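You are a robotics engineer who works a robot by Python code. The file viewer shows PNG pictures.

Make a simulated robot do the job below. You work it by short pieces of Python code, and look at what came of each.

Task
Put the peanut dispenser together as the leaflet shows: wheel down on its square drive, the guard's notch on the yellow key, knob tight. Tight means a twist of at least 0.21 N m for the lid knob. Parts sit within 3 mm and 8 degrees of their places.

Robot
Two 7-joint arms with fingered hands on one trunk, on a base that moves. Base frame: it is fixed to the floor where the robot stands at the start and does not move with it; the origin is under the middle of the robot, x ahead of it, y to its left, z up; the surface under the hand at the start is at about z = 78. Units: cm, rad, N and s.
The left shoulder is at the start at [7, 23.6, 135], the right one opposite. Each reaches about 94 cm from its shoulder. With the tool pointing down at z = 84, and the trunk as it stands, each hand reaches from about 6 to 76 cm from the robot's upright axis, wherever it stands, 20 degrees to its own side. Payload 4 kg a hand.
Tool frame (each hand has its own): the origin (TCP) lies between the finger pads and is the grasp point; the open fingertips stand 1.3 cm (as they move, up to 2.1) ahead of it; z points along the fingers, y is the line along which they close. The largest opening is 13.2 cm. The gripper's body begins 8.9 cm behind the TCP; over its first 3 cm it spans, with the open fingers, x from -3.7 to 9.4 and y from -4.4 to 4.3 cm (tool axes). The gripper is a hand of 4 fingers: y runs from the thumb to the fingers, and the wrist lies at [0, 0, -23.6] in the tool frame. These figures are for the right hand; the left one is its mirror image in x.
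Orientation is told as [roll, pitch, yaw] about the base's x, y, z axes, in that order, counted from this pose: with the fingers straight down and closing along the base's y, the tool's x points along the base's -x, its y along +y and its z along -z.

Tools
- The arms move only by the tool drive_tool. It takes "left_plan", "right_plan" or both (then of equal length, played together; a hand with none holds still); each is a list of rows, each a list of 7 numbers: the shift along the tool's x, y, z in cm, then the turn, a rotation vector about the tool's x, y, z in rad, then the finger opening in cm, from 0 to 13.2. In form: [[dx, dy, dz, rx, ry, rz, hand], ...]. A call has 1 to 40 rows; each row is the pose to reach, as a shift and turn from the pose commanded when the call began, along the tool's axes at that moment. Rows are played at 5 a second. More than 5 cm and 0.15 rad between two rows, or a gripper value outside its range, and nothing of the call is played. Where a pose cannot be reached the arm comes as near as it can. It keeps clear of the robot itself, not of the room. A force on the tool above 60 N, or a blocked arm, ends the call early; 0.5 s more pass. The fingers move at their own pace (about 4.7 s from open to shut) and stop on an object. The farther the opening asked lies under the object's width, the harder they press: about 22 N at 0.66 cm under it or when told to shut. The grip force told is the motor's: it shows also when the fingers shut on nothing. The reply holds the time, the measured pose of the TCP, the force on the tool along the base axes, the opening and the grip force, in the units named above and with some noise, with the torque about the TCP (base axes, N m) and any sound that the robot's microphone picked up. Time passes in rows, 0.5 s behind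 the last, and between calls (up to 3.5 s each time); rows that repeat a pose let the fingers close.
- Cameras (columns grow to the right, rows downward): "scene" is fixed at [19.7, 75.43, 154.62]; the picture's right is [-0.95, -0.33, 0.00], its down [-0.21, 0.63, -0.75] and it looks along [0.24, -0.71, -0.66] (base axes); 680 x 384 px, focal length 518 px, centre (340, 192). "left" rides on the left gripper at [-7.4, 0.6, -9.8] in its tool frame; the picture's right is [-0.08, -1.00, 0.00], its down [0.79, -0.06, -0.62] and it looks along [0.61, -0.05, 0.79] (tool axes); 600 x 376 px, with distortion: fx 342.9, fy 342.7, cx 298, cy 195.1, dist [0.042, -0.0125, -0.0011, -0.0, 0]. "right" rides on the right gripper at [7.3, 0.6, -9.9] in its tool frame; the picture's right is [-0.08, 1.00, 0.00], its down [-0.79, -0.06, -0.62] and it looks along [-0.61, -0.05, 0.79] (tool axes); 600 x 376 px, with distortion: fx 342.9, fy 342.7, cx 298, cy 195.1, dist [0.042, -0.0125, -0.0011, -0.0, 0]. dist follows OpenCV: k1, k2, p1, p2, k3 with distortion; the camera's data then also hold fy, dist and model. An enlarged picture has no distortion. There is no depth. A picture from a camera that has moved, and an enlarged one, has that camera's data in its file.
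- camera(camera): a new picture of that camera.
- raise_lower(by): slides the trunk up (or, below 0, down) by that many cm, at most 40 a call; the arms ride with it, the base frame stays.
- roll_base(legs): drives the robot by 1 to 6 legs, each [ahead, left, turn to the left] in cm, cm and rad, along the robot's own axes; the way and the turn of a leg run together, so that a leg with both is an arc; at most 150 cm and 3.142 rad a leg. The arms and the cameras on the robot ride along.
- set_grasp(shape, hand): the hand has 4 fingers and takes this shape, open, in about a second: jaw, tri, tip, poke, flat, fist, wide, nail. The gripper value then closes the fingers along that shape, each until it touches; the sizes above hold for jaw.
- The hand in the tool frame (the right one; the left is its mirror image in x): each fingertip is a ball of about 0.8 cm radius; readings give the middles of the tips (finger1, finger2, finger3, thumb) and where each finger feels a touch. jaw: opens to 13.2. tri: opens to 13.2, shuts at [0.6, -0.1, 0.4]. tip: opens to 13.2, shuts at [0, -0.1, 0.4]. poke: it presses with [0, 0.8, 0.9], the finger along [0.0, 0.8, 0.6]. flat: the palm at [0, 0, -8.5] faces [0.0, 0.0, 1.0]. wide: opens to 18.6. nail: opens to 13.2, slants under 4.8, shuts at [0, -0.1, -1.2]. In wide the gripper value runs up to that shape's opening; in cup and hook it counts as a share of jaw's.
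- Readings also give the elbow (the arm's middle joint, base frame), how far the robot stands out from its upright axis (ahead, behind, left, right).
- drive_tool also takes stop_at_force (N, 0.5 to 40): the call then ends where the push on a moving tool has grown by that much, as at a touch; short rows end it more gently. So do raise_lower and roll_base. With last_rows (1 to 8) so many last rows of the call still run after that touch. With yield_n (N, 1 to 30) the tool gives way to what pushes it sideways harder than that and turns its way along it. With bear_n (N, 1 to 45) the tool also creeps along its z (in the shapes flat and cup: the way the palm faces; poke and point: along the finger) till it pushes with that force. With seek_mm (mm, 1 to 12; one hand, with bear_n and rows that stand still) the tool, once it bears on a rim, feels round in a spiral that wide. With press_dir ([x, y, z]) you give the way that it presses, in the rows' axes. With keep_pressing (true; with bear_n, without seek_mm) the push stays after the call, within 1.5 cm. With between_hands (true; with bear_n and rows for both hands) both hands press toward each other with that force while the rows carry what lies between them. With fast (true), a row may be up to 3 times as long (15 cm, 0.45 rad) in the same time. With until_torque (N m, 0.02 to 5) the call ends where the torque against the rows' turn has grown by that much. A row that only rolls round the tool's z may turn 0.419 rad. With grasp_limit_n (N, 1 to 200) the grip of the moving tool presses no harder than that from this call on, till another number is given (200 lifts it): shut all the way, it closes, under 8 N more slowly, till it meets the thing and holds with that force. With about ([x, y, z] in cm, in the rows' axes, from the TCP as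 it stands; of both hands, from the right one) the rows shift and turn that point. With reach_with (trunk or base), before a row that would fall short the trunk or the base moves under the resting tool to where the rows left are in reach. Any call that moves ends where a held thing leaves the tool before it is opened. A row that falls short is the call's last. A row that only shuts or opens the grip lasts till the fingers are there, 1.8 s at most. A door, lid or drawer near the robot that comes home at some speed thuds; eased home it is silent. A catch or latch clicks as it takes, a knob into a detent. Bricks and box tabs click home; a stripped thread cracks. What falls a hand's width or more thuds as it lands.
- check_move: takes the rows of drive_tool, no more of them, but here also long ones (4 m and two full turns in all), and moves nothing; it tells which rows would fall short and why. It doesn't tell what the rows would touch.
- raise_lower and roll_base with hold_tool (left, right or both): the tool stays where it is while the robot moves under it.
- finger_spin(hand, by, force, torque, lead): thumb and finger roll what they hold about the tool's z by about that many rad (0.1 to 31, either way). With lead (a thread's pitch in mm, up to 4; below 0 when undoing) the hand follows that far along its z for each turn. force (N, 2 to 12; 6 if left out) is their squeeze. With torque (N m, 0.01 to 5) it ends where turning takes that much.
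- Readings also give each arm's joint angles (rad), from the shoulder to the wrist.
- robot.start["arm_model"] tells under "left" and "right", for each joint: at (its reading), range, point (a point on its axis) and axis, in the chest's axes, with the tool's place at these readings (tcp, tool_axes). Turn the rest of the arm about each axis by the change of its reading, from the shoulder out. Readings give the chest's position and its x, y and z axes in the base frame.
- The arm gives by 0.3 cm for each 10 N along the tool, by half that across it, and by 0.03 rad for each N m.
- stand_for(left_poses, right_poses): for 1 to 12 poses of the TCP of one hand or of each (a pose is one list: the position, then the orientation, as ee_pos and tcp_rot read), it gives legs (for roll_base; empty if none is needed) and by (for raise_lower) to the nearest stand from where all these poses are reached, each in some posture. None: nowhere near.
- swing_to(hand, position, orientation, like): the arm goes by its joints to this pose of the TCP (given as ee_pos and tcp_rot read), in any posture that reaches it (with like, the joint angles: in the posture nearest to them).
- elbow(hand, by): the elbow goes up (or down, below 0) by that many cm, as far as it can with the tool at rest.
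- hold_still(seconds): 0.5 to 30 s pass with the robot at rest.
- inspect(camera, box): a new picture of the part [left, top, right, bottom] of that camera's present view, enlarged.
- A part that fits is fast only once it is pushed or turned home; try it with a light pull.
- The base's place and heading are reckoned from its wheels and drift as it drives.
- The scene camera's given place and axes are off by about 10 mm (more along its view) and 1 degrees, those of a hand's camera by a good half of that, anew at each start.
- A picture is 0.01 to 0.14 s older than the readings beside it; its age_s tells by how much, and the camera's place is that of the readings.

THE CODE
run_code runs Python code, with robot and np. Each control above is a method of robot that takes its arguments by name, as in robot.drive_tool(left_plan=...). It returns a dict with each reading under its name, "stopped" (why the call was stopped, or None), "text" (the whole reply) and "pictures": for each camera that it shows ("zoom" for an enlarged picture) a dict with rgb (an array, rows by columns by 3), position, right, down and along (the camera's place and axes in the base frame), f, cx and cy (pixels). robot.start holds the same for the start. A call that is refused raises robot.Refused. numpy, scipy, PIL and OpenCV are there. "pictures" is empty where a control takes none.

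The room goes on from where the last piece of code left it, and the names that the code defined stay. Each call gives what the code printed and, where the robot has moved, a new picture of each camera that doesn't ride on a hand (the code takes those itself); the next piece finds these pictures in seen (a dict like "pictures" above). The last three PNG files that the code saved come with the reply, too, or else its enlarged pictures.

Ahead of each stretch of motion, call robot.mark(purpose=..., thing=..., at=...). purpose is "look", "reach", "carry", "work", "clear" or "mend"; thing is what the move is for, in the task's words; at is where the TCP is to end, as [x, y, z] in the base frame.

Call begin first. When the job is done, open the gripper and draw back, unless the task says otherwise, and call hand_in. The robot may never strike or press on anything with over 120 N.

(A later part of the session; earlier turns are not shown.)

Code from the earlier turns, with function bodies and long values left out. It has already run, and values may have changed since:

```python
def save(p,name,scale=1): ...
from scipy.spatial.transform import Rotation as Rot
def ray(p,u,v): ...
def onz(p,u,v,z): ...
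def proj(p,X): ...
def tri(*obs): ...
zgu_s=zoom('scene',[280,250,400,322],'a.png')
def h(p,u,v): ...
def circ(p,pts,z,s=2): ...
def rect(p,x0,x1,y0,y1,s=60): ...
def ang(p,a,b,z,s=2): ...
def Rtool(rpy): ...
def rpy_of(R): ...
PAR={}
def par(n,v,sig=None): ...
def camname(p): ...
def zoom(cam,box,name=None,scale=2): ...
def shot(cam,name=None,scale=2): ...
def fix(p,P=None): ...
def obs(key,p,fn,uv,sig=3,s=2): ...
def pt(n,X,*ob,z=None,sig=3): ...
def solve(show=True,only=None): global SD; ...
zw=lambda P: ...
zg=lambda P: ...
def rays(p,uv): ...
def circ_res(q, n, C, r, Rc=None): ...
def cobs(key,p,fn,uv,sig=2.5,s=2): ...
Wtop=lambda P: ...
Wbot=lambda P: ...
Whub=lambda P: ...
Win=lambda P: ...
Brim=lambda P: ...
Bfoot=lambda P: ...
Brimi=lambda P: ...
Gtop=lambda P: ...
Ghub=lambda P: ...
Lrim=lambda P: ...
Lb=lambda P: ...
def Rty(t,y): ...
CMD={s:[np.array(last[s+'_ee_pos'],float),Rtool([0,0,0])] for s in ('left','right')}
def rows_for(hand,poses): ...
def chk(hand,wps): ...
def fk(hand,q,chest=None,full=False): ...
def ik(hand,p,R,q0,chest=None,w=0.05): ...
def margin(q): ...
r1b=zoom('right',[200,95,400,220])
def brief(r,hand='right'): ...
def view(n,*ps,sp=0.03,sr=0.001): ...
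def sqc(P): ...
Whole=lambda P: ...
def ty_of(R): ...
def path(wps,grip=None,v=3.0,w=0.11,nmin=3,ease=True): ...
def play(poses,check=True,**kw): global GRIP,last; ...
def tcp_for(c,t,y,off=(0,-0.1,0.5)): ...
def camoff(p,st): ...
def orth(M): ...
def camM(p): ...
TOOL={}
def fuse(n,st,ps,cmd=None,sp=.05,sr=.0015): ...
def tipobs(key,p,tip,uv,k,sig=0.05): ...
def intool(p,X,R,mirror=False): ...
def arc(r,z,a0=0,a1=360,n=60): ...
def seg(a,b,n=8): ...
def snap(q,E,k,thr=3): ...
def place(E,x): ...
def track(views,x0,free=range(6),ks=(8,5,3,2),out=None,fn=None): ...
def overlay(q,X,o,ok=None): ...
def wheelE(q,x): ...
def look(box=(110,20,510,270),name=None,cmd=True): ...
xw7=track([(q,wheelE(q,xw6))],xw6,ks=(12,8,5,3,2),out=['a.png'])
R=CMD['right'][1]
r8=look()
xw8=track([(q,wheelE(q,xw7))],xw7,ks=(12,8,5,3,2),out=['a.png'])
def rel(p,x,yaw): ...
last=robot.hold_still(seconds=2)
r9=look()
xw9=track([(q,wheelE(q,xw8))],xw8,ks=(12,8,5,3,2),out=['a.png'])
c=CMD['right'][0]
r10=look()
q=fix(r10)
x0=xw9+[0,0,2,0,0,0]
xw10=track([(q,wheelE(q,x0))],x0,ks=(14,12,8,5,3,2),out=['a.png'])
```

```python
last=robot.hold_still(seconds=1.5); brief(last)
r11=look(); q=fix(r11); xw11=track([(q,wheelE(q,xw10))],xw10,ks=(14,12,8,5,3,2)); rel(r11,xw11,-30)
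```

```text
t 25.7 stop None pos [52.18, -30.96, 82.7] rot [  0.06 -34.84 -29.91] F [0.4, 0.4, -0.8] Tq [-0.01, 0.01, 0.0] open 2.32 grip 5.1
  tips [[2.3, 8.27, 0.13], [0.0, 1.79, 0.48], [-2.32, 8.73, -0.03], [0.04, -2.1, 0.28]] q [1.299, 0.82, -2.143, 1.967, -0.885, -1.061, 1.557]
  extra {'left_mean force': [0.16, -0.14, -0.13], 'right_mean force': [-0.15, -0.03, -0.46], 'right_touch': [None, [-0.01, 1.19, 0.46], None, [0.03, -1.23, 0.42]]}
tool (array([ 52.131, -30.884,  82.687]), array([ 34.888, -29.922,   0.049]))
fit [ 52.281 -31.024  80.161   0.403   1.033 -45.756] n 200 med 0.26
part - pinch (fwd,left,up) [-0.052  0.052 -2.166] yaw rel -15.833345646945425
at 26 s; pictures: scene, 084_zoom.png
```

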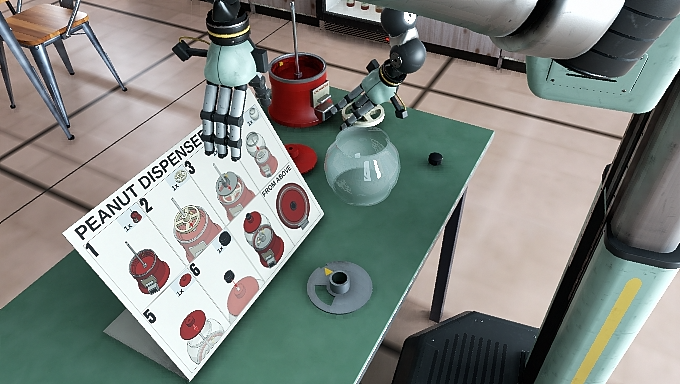

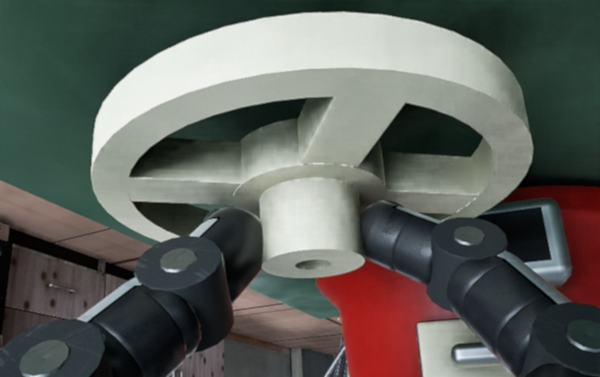

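```python
X,R=TOOL[r11['view']]; offW=R.T@(xw11[:3]-X)
hv=tcp_for((69.79,-31.17,108.2),35,-1.6,off=offW); print(hv)
robot.mark(purpose='carry',thing='wheel',at=[hv[0],hv[1],90.7])
play(path([(53,-30.9,94,35,-23),(56.5,-31,105,35,-13),(61.5,-31.1,111,35,-6),(66.5,-31.1,111.3,35,-2.5),hv],v=2.2))
```

```text
(np.float64(69.58691645081673), np.float64(-31.11521721675342), np.float64(110.72615021141559), 35, -1.6)
t 30.2 stop None pos [69.54, -31.19, 110.65] rot [  0.   -35.12  -1.78] F [0.8, -0.5, -0.6] Tq [0.01, 0.06, -0.02] open 2.33 grip 5.1
  tips [[2.3, 8.27, 0.13], [0.0, 1.79, 0.48], [-2.32, 8.73, -0.03], [0.04, -2.1, 0.28]] q [1.819, 1.019, -1.822, 1.897, -1.093, -0.368, 0.843]
  extra {'right_touch': [None, [0.07, 1.13, 0.63], None, [0.01, -1.34, 0.37]], "right joints allow a turn about the tool's z of": [2.269, -4.014]}
  cmd [ 69.587 -31.115 110.726] pics []
at 30 s; pictures: scene
```

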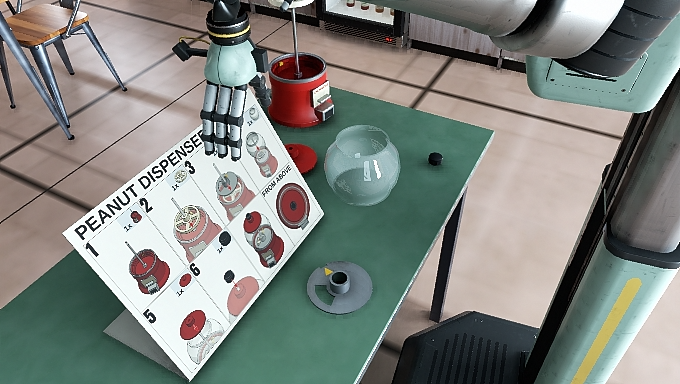

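```python
r12=look((90,0,530,275),'c.png'); s12=zoom('scene',[240,0,353,64])
X,R=TOOL[r12['view']]; x0=np.r_[X+R@offW,0,0,-17.5]
q=fix(r12); xw12=track([(q,wheelE(q,x0))],x0,ks=(14,10,6,4,3,2)); rel(r12,xw12,-1.6)
def rodpts(q,z0=89.2,z1=None,r=0.35):
    z1=z1 or PAR['rod'][2]; d=PAR['rod'][:2]-q['position'][:2]; n=np.array([-d[1],d[0]])/np.linalg.norm(d)
    return np.array([np.r_[PAR['rod'][:2]+s*r*n,z] for z in np.linspace(z0,z1,37) for s in(-1,1)])
overlay(q,np.vstack([place(wheelE(q,xw12),xw12)[:,:3],rodpts(q)]),'a.png')
q=fix(s12); overlay(q,np.vstack([place(wheelE(q,xw12),xw12)[:,:3],rodpts(q)]),'b.png')
```

```text
tool (array([ 69.579, -31.156, 110.668]), array([35.159, -1.774,  0.043]))
fit [ 69.794 -31.208 108.141  -0.172   0.845 -17.568] n 203 med 0.33
part - pinch (fwd,left,up) [-0.037  0.055 -2.167] yaw rel -15.793496809649527
at 30 s; pictures: c.png, a.png, b.png
```

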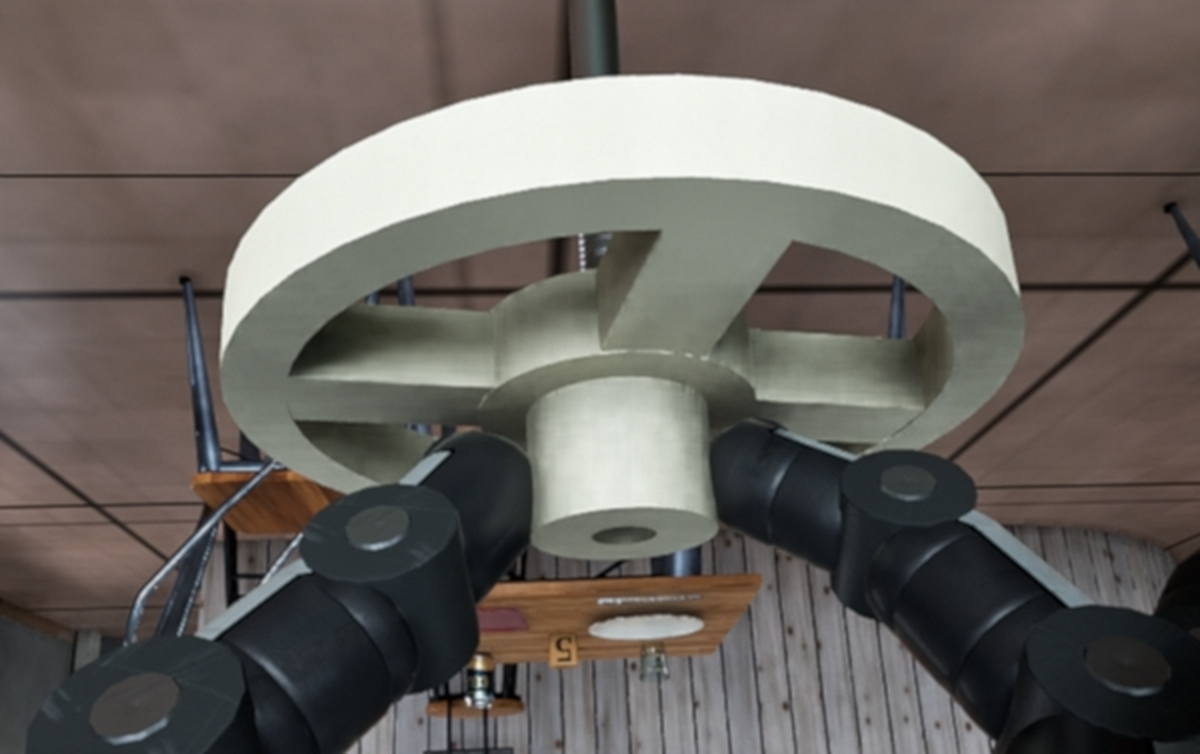

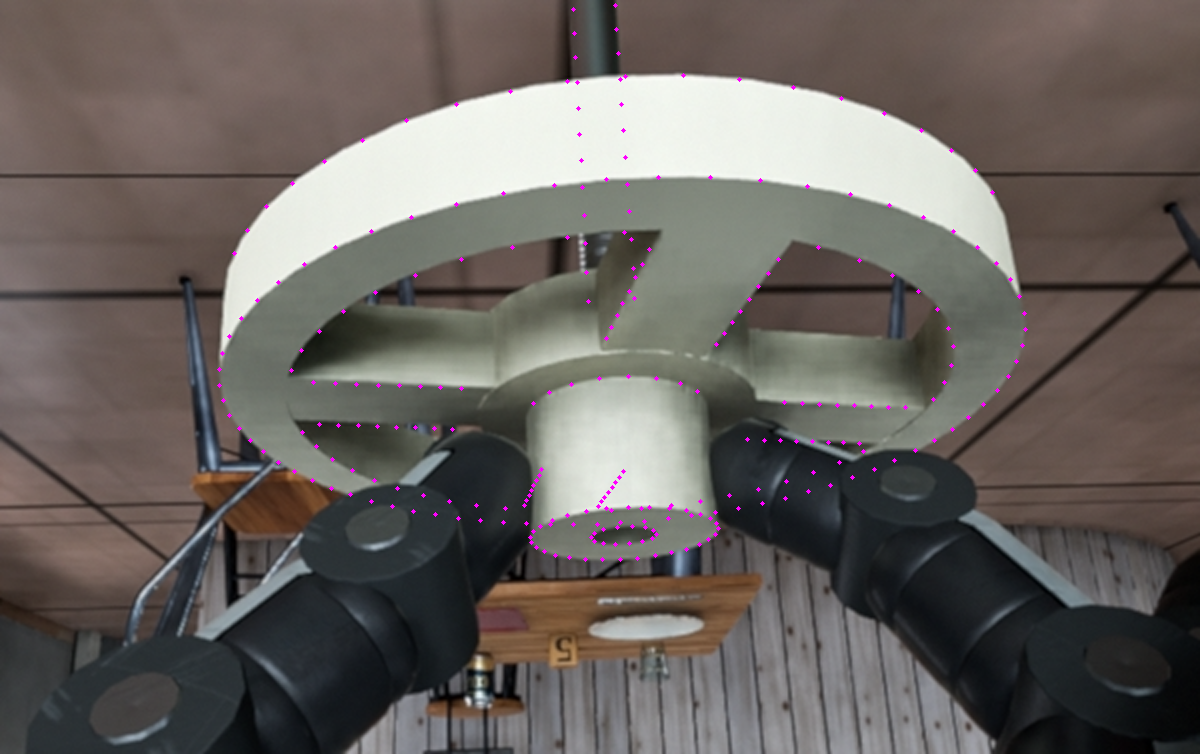

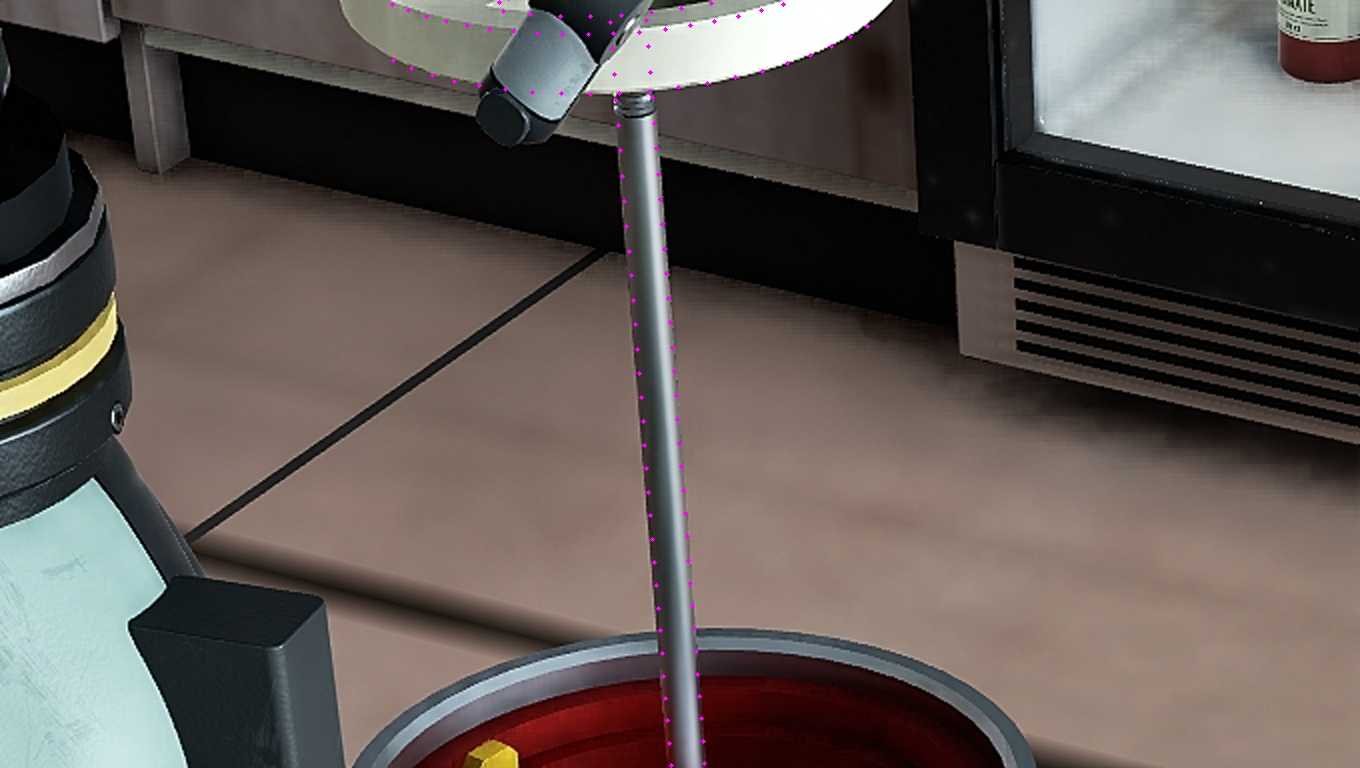

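```python
q=fix(s12); xs=track([(q,wheelE(q,xw12))],xw12,free=[0,2],ks=(4,3,2))
assert abs(xs[0]-PAR['rod'][0])<0.12
c=CMD['right'][0]
play(path([(c[0]-0.03,c[1],c[2]-4.6,35,-1.6)],v=0.45),stop_at_force=3)
r13=look((90,0,530,275)); s13=zoom('scene',[240,0,353,64])
X,R=TOOL[r13['view']]; x0=np.r_[X+R@offW,0,0,-17.5]
q=fix(r13); xw13=track([(q,wheelE(q,x0))],x0,ks=(14,10,6,4,3,2)); rel(r13,xw13,-1.6)
overlay(q,np.vstack([place(wheelE(q,xw13),xw13)[:,:3],rodpts(q)]),'a.png')
q=fix(s13); overlay(q,np.vstack([place(wheelE(q,xw13),xw13)[:,:3],rodpts(q)]),'b.png')
```

```text
fit [ 69.764 -31.208 108.194  -0.172   0.845 -17.568] n 35 med 0.52
t 33.7 stop None pos [69.56, -31.26, 105.99] rot [  0.11 -35.18  -1.83] F [0.6, 0.9, -1.8] Tq [0.05, 0.01, 0.01] open 2.28 grip 4.8
  tips [[2.3, 8.27, 0.13], [0.0, 1.79, 0.48], [-2.32, 8.73, -0.03], [0.04, -2.1, 0.28]] q [1.721, 1.023, -1.847, 1.883, -0.988, -0.436, 0.794]
  extra {'right_touch': [None, [-0.06, 1.12, 0.62], None, [0.03, -1.26, 0.39]], "right joints allow a turn about the tool's z of": [2.269, -4.014]}
  cmd [ 69.557 -31.115 106.126] pics []
tool (array([ 69.505, -31.206, 106.011]), array([35.2  , -1.821,  0.124]))
fit [ 69.767 -31.24  103.475   0.124   0.008 -17.89 ] n 201 med 0.45
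part - pinch (fwd,left,up) [ 0.009  0.073 -2.177] yaw rel -16.068496510920887
at 34 s; pictures: scene, a.png, b.png
```

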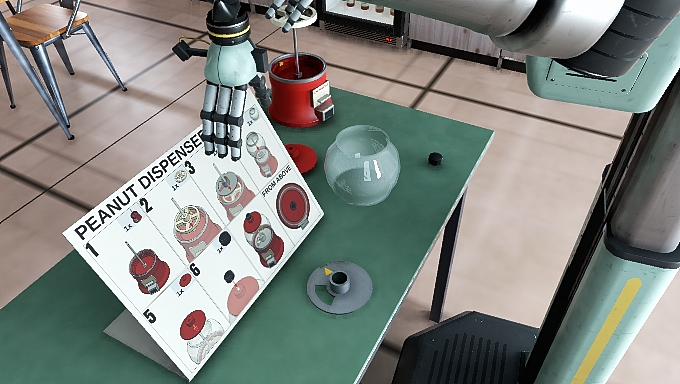

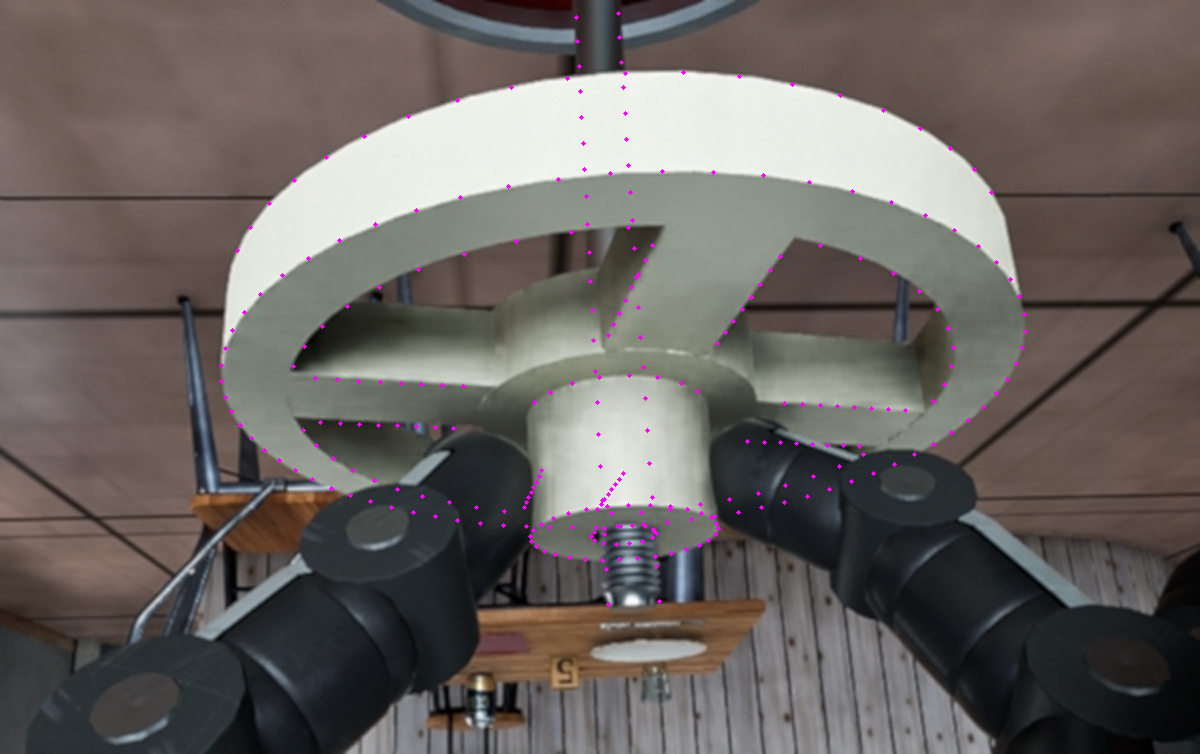

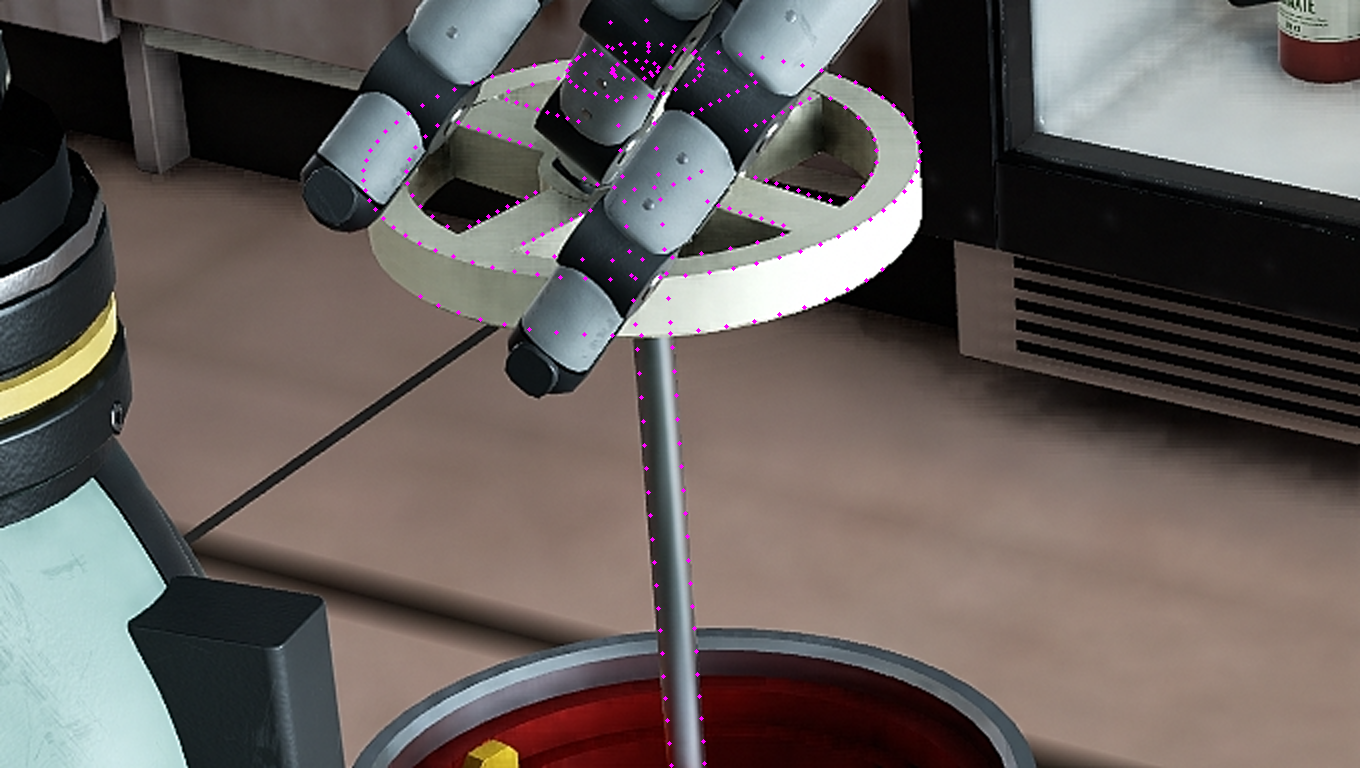

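```python
play(path([(69.57,-31.06,92.1,35,-1.3)],v=0.5),stop_at_force=4)
r14=look((90,0,530,275)); s14=zoom('scene',[245,30,357,93])
X,R=TOOL[r14['view']]; x0=np.r_[X+R@offW,0,0,-17.5]
q=fix(r14); xw14=track([(q,wheelE(q,x0))],x0,ks=(6,4,3,2),out=['a.png']); rel(r14,xw14,-1.6)
q=fix(s14); track([(q,wheelE(q,x0))],x0,free=[2,5],ks=(4,3,2),out=['b.png'])
```

```text
t 40.2 stop None pos [69.5, -31.17, 92.02] rot [  0.17 -35.07  -1.43] F [0.5, 0.6, 0.1] Tq [0.0, -0.01, -0.02] open 2.24 grip 5.4
  tips [[2.3, 8.27, 0.13], [0.0, 1.79, 0.48], [-2.32, 8.73, -0.03], [0.04, -2.1, 0.28]] q [1.475, 0.948, -1.979, 1.726, -0.602, -0.534, 0.618]
  extra {'right_touch': [None, [-0.04, 1.17, 0.46], None, [0.0, -1.43, 0.36]], "right joints allow a turn about the tool's z of": [2.618, -3.84]}
  cmd [ 69.57 -31.06  92.1 ] pics []
tool (array([ 69.505, -31.103,  92.024]), array([35.07 , -1.415,  0.172]))
fit [ 69.772 -31.149  89.486   0.326  -0.015 -17.656] n 185 med 0.26
part - pinch (fwd,left,up) [ 0.015  0.059 -2.178] yaw rel -16.240556342339907
fit [ 69.711 -31.15   89.501   0.      0.    -18.156] n 148 med 0.63
at 40 s; pictures: scene, a.png, b.png
```

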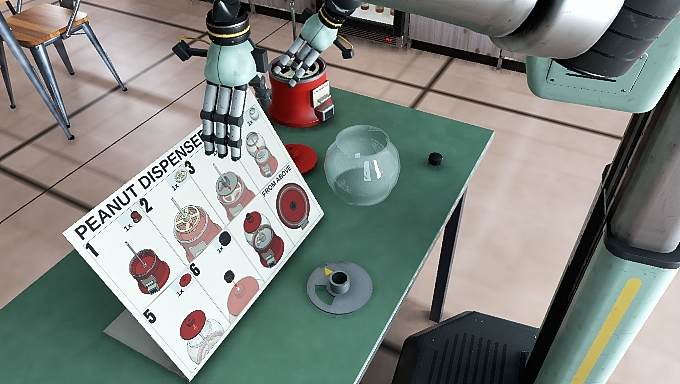

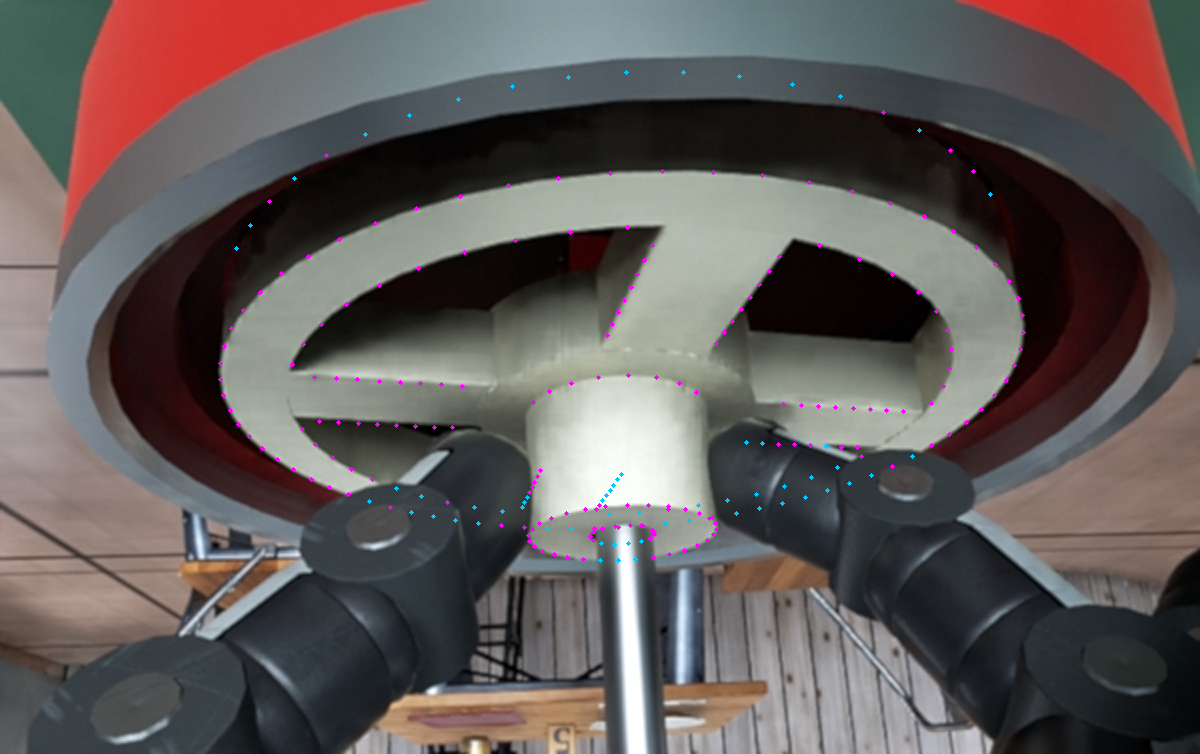

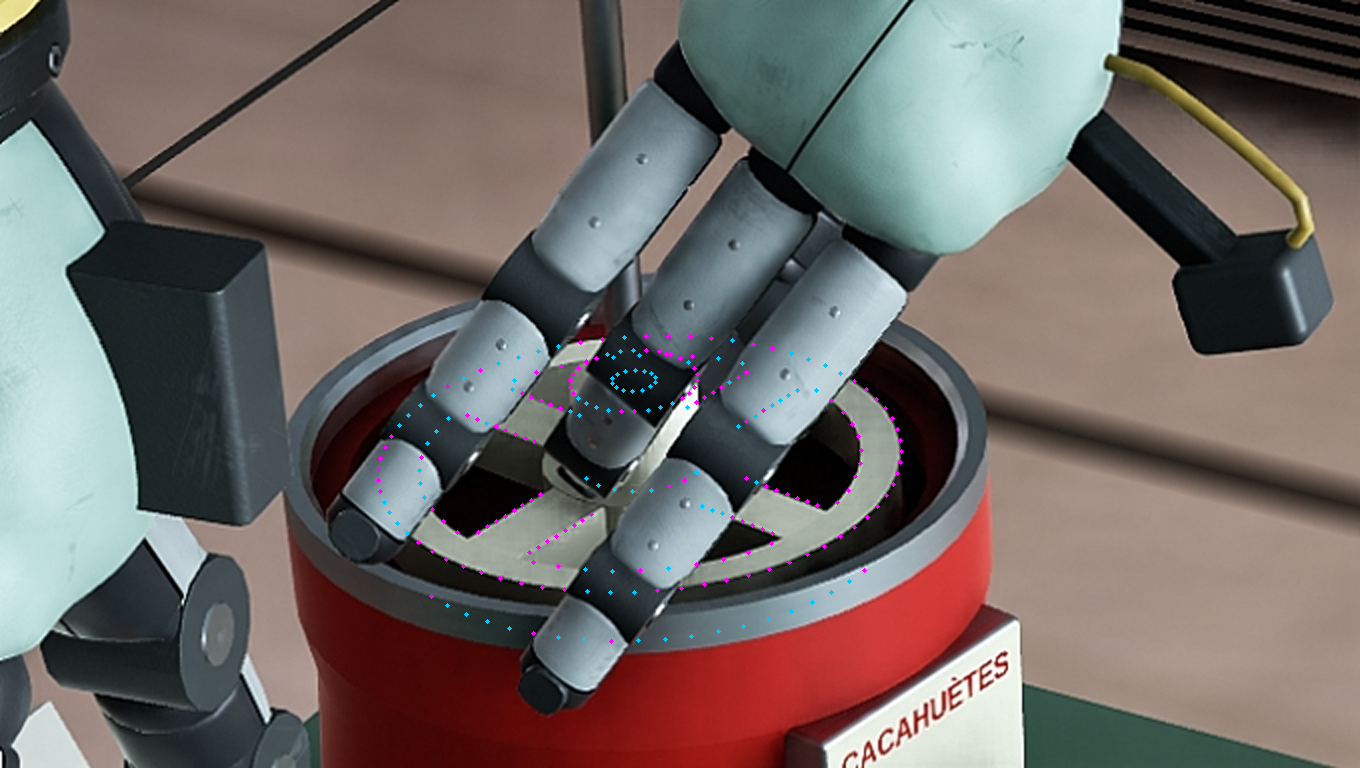

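```python
play(path([(69.57,-31.06,90.5,35,-1.2)],v=0.25),stop_at_force=3)
r15=look((90,0,530,275)); s15=zoom('scene',[245,30,357,93])
X,R=TOOL[r15['view']]; x0=np.r_[X+R@offW,0,0,-17.5]
q=fix(r15); xw15=track([(q,wheelE(q,x0))],x0,ks=(6,4,3,2),out=['a.png']); rel(r15,xw15,-1.6)
q=fix(s15); track([(q,wheelE(q,x0))],x0,free=[2,5],ks=(4,3,2),out=['b.png'])
```

```text
t 42.7 stop stopped in row 9 (right hand): the force on the tool changed by as much as was asked; the commanded pose now lies on the row's line, as far along as the tool got pos [69.53, -30.96, 90.57] rot [  0.11 -35.12  -1.43] F [0.7, -0.1, 1.2] Tq [-0.01, -0.03, 0.05] open 2.26 grip 4.5
  tips [[2.3, 8.27, 0.13], [0.0, 1.79, 0.48], [-2.32, 8.73, -0.03], [0.04, -2.1, 0.28]] q [1.445, 0.932, -1.983, 1.702, -0.567, -0.538, 0.6]
  extra {'right_touch': [None, [0.06, 1.16, 0.55], None, [0.1, -1.46, 0.5]], "right joints allow a turn about the tool's z of": [5.061, -3.84], 'stopped in row 9 (right hand)': "the force on the tool changed by as much as was asked; the commanded pose now lies on the row's line, as far along as the tool got"}
  cmd [ 69.53 -30.96  90.57] pics []
tool (array([ 69.558, -31.024,  90.587]), array([35.114, -1.405,  0.11 ]))
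fit [ 69.818 -31.092  88.096   0.065  -0.194 -17.886] n 140 med 0.46
part - pinch (fwd,left,up) [ 0.008  0.038 -2.131] yaw rel -16.48106224567188
fit [ 69.767 -31.074  88.153   0.      0.    -18.098] n 119 med 0.57
at 43 s; pictures: scene, a.png, b.png
```

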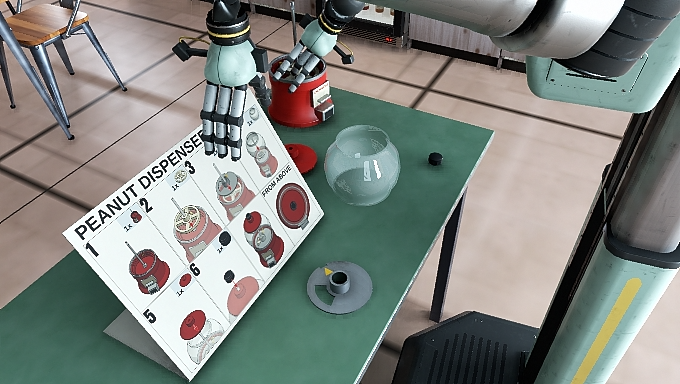

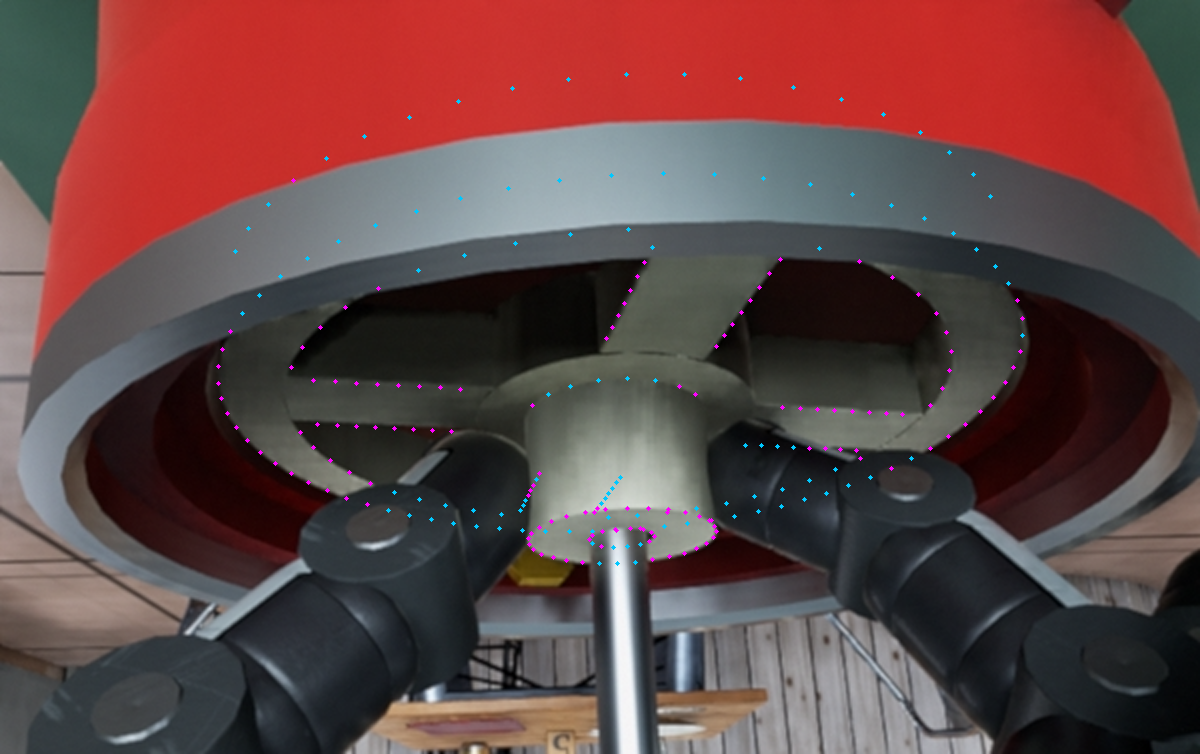

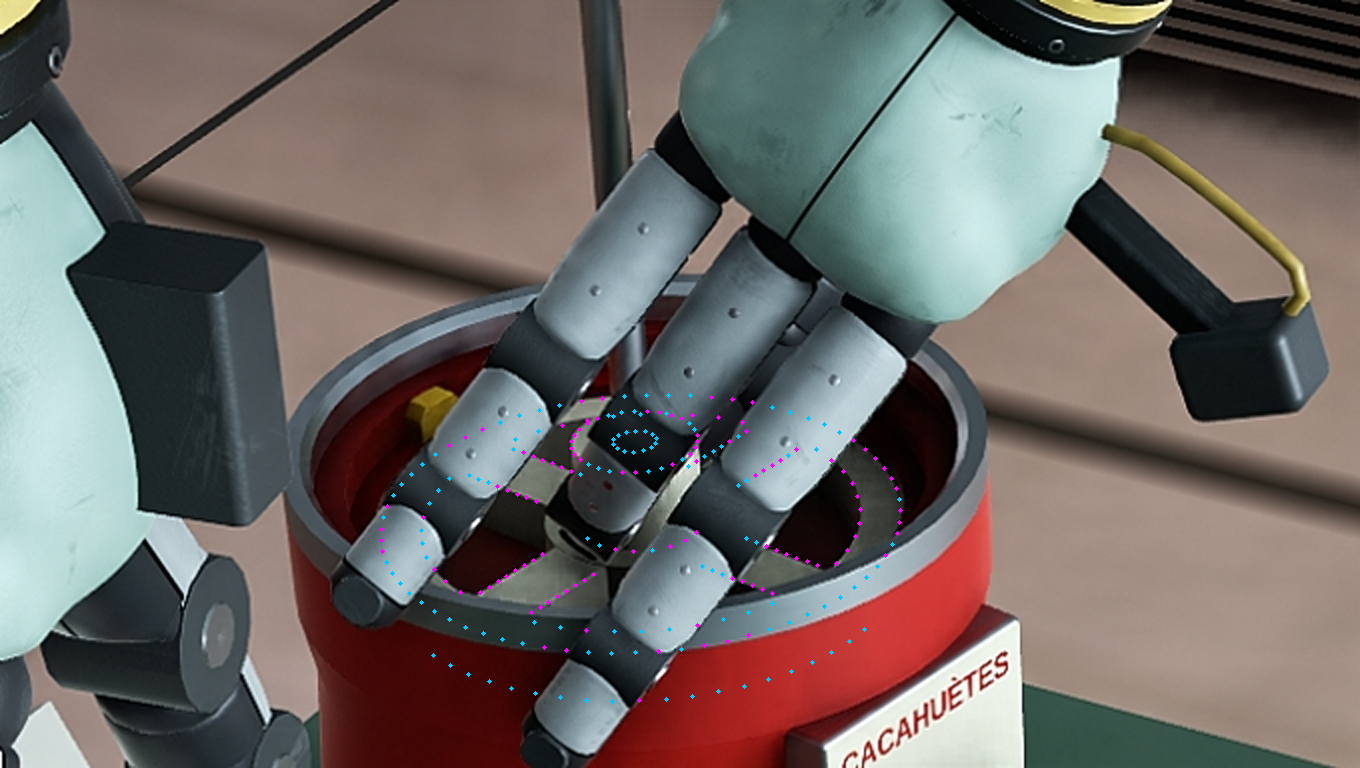

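```python
gg=tcp_for((PAR['G'][0],PAR['G'][1],PAR['T'][0]+1.75),35,15,off=(0,-0.1,0.44)); print(gg,PAR['gh'],PAR['gR'])
pre=(gg[0]-1.2,gg[1]-.3,gg[2]+4.5,35,15)
ps=path([(65.5,-31,96.5,35,-1),(57,-24,99,35,3),(47,-5,97,35,9),(41,13,92.5,35,14),pre],grip=5.2,v=3.2)
print(len(ps),robot.check_move(right_plan=rows_for('right',ps))['text'])
chk('right',[(65.5,-31,96.5,35,-1),(57,-24,99,35,3),(47,-5,97,35,9),(41,13,92.5,35,14),pre,gg,(41,18,93,35,17),(45,3,98,35,22),(52,-15,105,35,28),(61,-26,111,35,33),(69.6,-31,111,35,34.6),(69.6,-31,91.5,35,34.6)])
```

```text
(np.float64(39.83218746462922), np.float64(20.939421295940043), np.float64(80.24443030516414), 35, 15) [2.569 1.808] [5.973]
25 right hand would fall short: row 22, 23, 24, 25 (row 22: joint 2, 5 at its end (1 is at the shoulder); short by 3.1 cm and 0.017 rad; another posture of the arm reaches the last pose; with reach_with the robot looks for a place from which the rows are in reach)
right fingertips at the last pose, as now bent (base frame): [[34.6, 28.0, 83.4], [38.3, 22.3, 84.4], [38.0, 29.4, 86.1], [39.2, 18.5, 84.5]]
right hand would fall short: row 5, 6, 7 (row 5: the arm would meet the robot's body; short by 8.7 cm and 0.035 rad; another posture of the arm reaches the last pose; with reach_with the robot looks for a place from which the rows are in reach)
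right fingertips at the last pose, as now bent (base frame): [[63.4, -25.3, 90.1], [68.8, -29.4, 91.1], [66.2, -22.8, 92.8], [71.0, -32.7, 91.3]]
at 43 s; pictures: scene
```

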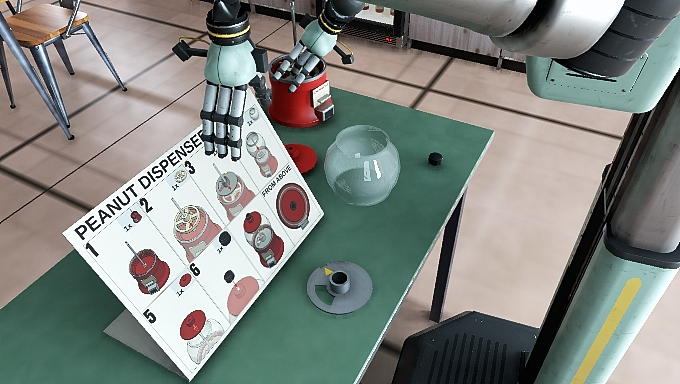

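```python
for psi in (25,35,45,55):
    gg=tcp_for((PAR['G'][0],PAR['G'][1],PAR['T'][0]+1.75),35,psi,off=(0,-0.1,0.44))
    ps=path([(65.5,-31,96.5,35,-1),(57,-24,99,35,psi*.25),(47,-5,97,35,psi*.65),(41,13,92,35,psi*.95),(gg[0]-.7,gg[1]-.7,gg[2]+4.5,35,psi),gg],grip=5.2,v=3.2)
    print(psi,len(ps),robot.check_move(right_plan=rows_for('right',ps))['text'].split('\n')[0])
    chk('right',[(65.5,-31,96.5,35,-1),(57,-24,99,35,psi*.25),(47,-5,97,35,psi*.65),(41,13,92,35,psi*.95),gg,(41,18,93,35,psi),(45,3,98,35,psi+5),(52,-15,105,35,psi+10),(61,-26,111,35,psi+17),(69.6,-31,111,35,psi+20),(69.6,-31,91.5,35,psi+20)])
```

```text
25 26 every row is in reach
every row is in reach
right fingertips at the last pose, as now bent (base frame): [[62.4, -26.5, 90.1], [68.5, -29.6, 91.1], [64.8, -23.6, 92.8], [71.2, -32.4, 91.3]]
35 26 every row is in reach
every row is in reach
right fingertips at the last pose, as now bent (base frame): [[61.8, -27.8, 90.1], [68.3, -29.8, 91.1], [63.6, -24.5, 92.8], [71.4, -32.1, 91.3]]
45 26 every row is in reach
every row is in reach
right fingertips at the last pose, as now bent (base frame): [[61.3, -29.2, 90.1], [68.1, -30.0, 91.1], [62.5, -25.7, 92.9], [71.6, -31.8, 91.3]]
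55 26 every row is in reach
every row is in reach
right fingertips at the last pose, as now bent (base frame): [[61.1, -30.7, 90.1], [67.9, -30.3, 91.1], [61.7, -27.0, 92.9], [71.7, -31.4, 91.3]]
at 43 s; pictures: scene
```

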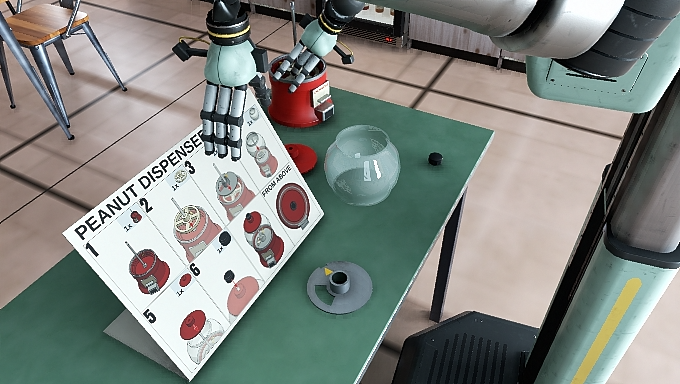

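```python
psi=35
gg=tcp_for((PAR['G'][0],PAR['G'][1],PAR['T'][0]+1.75),35,psi,off=(0,-0.1,0.44))
robot.mark(purpose='clear',thing='wheel',at=[64.5,-31,97.5])
c,R=CMD['right']
ps=[(c,R,5.4),(c+[0,0,.1],R,5.4),(c+[-.05,0,.25],R,5.4)]+path([(64.5,-31,97.5,35,-1.4)],grip=5.4,v=2.2)
play(ps)
r16=look((140,0,460,200),'a.png'); s16=zoom('scene',[245,40,357,103],'b.png')
```

```text
t 46.1 stop None pos [64.31, -31.07, 97.42] rot [  0.17 -35.07  -1.49] F [-0.3, 0.1, 0.4] Tq [-0.02, -0.02, 0.04] open 5.32 grip 0.1
  tips [[2.34, 10.22, -1.21], [0.06, 3.55, 0.51], [-2.31, 10.17, -1.21], [0.0, -3.62, 0.36]] q [1.55, 1.094, -1.916, 1.983, -0.78, -0.602, 0.714]
  extra {"right joints allow a turn about the tool's z of": [2.269, -3.84]}
  cmd [ 64.5 -31.   97.5] pics []
tool (array([ 64.342, -31.063,  97.44 ]), array([35.075, -1.429,  0.095]))
at 46 s; pictures: scene, a.png, b.png
```

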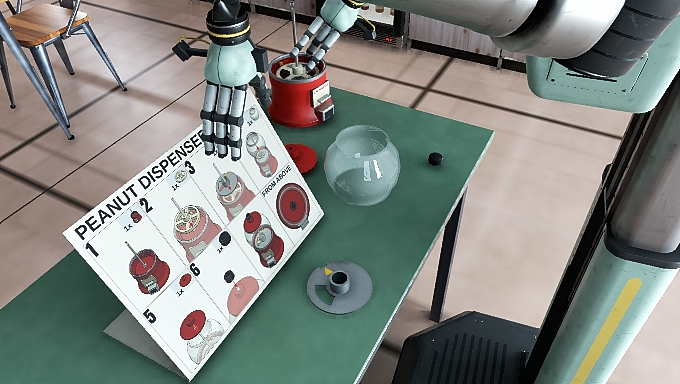

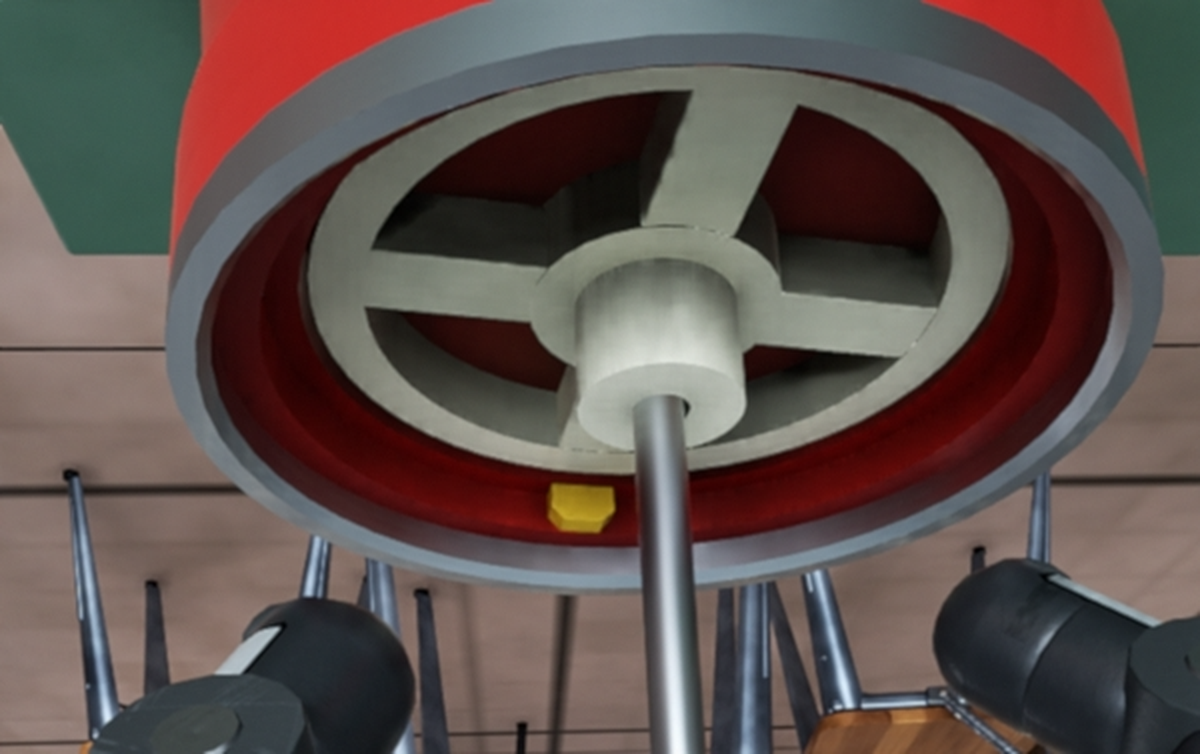

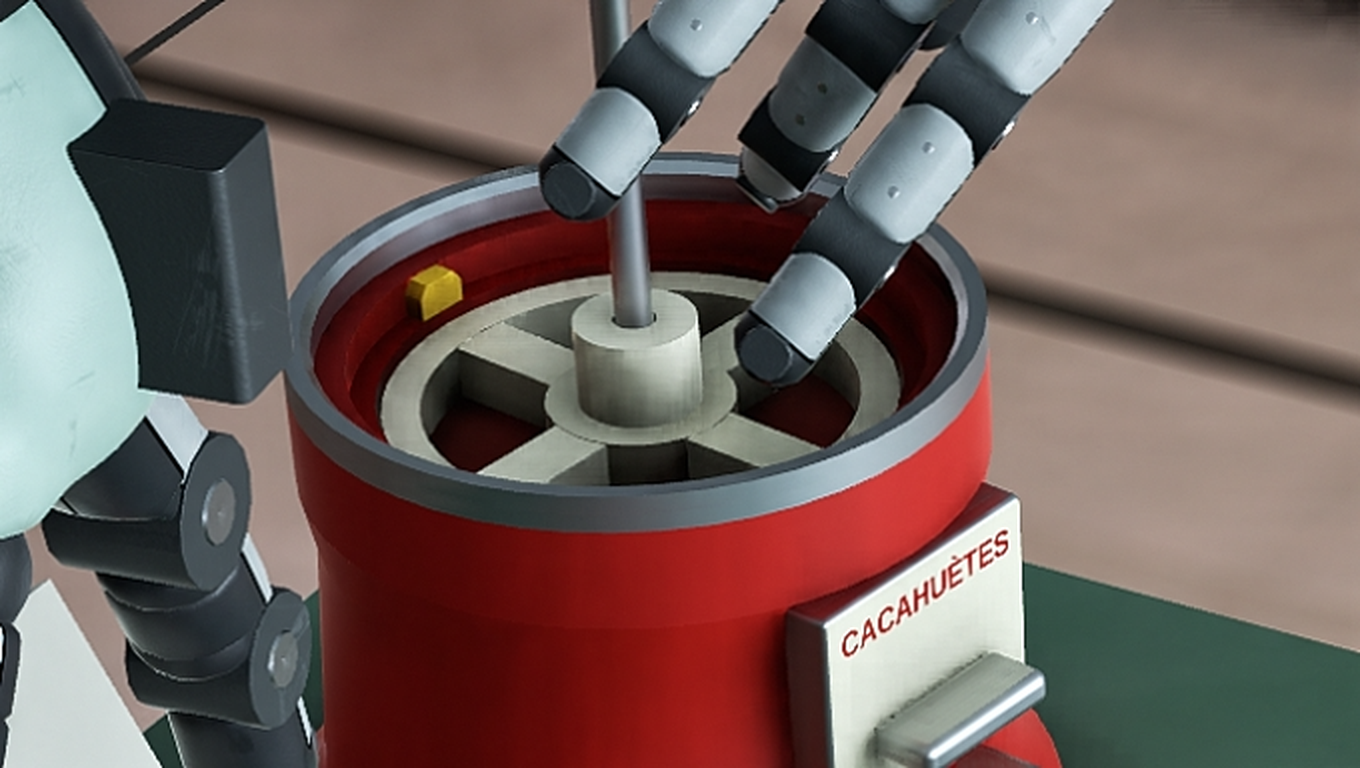

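```python
q=fix(r16); x0=np.r_[PAR['B'],88.1,0,0,-17.5]; track([(q,wheelE(q,x0))],x0,ks=(6,4,3,2))
q=fix(s16); track([(q,wheelE(q,x0))],x0,free=[2,3,4,5],ks=(4,3,2))
k1=tri(h(fix(r16),613,486),h(fix(s16),423,320)); k2=tri(h(fix(r16),552,484),h(fix(s16),463,298),h(fix(r1b),506,612)); print(k1,k2)
km=(k1[0]+k2[0])/2; print('key dir',np.degrees(np.arctan2(*(km[:2]-PAR['B'])[::-1])),np.linalg.norm(km[:2]-PAR['B']),np.linalg.norm(k1[0]-k2[0]),'notch w',np.linalg.norm(PAR['g5']-PAR['g6']))
robot.mark(purpose='reach',thing='guard',at=list(gg[:3]))
play(path([(57,-23,99,35,psi*.25),(47,-5,97.5,35,psi*.65),(41,13,92.5,35,psi*.95),(gg[0]-.7,gg[1]-.6,gg[2]+3.6,35,psi)],grip=5.4,v=3.2))
```

```text
fit [ 69.743 -31.077  88.142   0.053  -0.053 -18.044] n 201 med 0.22
fit [ 69.791 -31.16   88.124  -0.347  -0.146 -18.353] n 183 med 0.49
(array([ 75.257, -32.278,  89.474]), [0.07, 0.07]) (array([ 74.854, -33.452,  89.483]), [0.03, 0.05, 0.03])
key dir -17.943684121780063 5.533286732865661 1.2406887428482951 notch w 1.5429116343432046
t 51.5 stop None pos [38.82, 20.11, 83.68] rot [  0.17 -34.84  35.12] F [0.1, -0.5, 0.3] Tq [0.0, 0.0, -0.01] open 5.32 grip 0.0
  tips [[2.34, 10.22, -1.21], [0.06, 3.55, 0.51], [-2.31, 10.17, -1.21], [0.0, -3.62, 0.36]] q [1.138, -0.216, -2.053, 1.674, -0.927, -1.031, 1.084]
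  extra {"right joints allow a turn about the tool's z of": [4.887, -4.363]}
  cmd [39.138 20.245 83.844] pics []
at 52 s; pictures: scene
```

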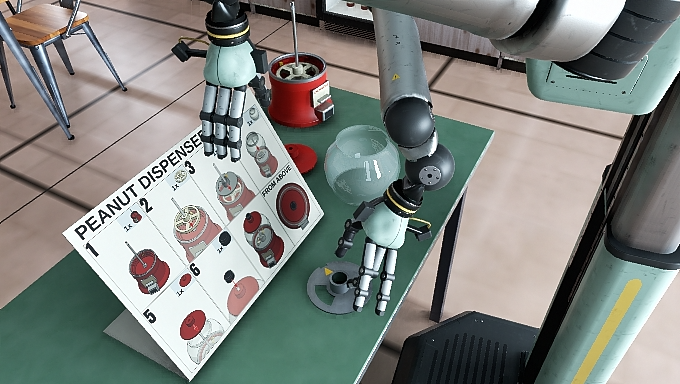

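```python
G=PAR['G']; gy=np.degrees(np.arctan2(*((PAR['g5']+PAR['g6'])/2-G)[::-1])); gt=PAR['gt'][0]
def gl(X): return np.r_[Rot.from_euler('z',-gy,degrees=True).apply(np.r_[X[:2]-G,0])[:2],gt]
qs=fix(zgu_s); zz=PAR['T'][0]+gt
gp={k:gl(PAR[k]) for k in ['g%d'%i for i in range(7)]}
gp['t1']=gl(onz(qs,531/2,272/2,zz)); gp['t2']=gl(onz(qs,608/2,233/2,zz)); gp['n1']=gl(onz(qs,476/2,198/2,zz)); gp['n2']=gl(onz(qs,542/2,165/2,zz))
gri=circ(qs,[(591,300),(675,234),(757,300),(675,365)],PAR['T'][0]+PAR['gh'][0])[1]; print(gy,gp,gri)
def guardE(q,x):
    a=np.degrees(np.arctan2(*(q['position'][:2]-x[:2])[::-1]))-x[5]; hh,hr=PAR['gh']; an=lambda k:np.degrees(np.arctan2(gp[k][1],gp[k][0])); rr=lambda k:np.linalg.norm(gp[k][:2])
    return np.vstack([arc(PAR['gR'][0],gt,10,350,70),arc(hr,hh,n=30),arc(gri,hh,n=24),arc(hr,gt,a-60,a+60,10),arc((rr('g1')+rr('g2'))/2,gt,an('g1')+4,an('g2')-4,10),arc((rr('g3')+rr('g4'))/2,gt,an('g4')+6,an('g3')-6,6)]+[seg(gp[i],gp[j],8)[1:-1] for i,j in (('g1','g4'),('g2','g3'),('g0','t1'),('g0','t2'),('t1','t2'),('n1','n2'))]+[seg(gp[i],gp[j],5)[1:-1] for i,j in (('g5','n1'),('g6','n2'))])
r17=look((90,0,530,275)); q=fix(r17); x0=np.r_[G,PAR['T'],0,0,gy]
xg=track([(q,guardE(q,x0))],x0,free=[0,1,2,5],ks=(14,10,6,4,3,2),out=['a.png'])
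```

```text
-37.1066065153662 {'g0': array([ 5.173, -0.013,  0.295]), 'g1': array([2.772, 3.645, 0.295]), 'g2': array([-2.769,  3.645,  0.295]), 'g3': array([-1.442,  1.926,  0.295]), 'g4': array([1.451, 1.928, 0.295]), 'g5': array([5.926, 0.771, 0.295]), 'g6': array([ 5.913, -0.771,  0.295]), 't1': array([3.448, 0.775, 0.295]), 't2': array([ 3.427, -0.804,  0.295]), 'n1': array([5.395, 0.7  , 0.295]), 'n2': array([ 5.379, -0.665,  0.295])} 1.392
tool (array([38.929, 20.105, 83.65 ]), array([34.813, 35.105,  0.168]))
fit [ 40.122  20.767  78.086   0.      0.    -36.891] n 155 med 0.29
at 52 s; pictures: a.png
```

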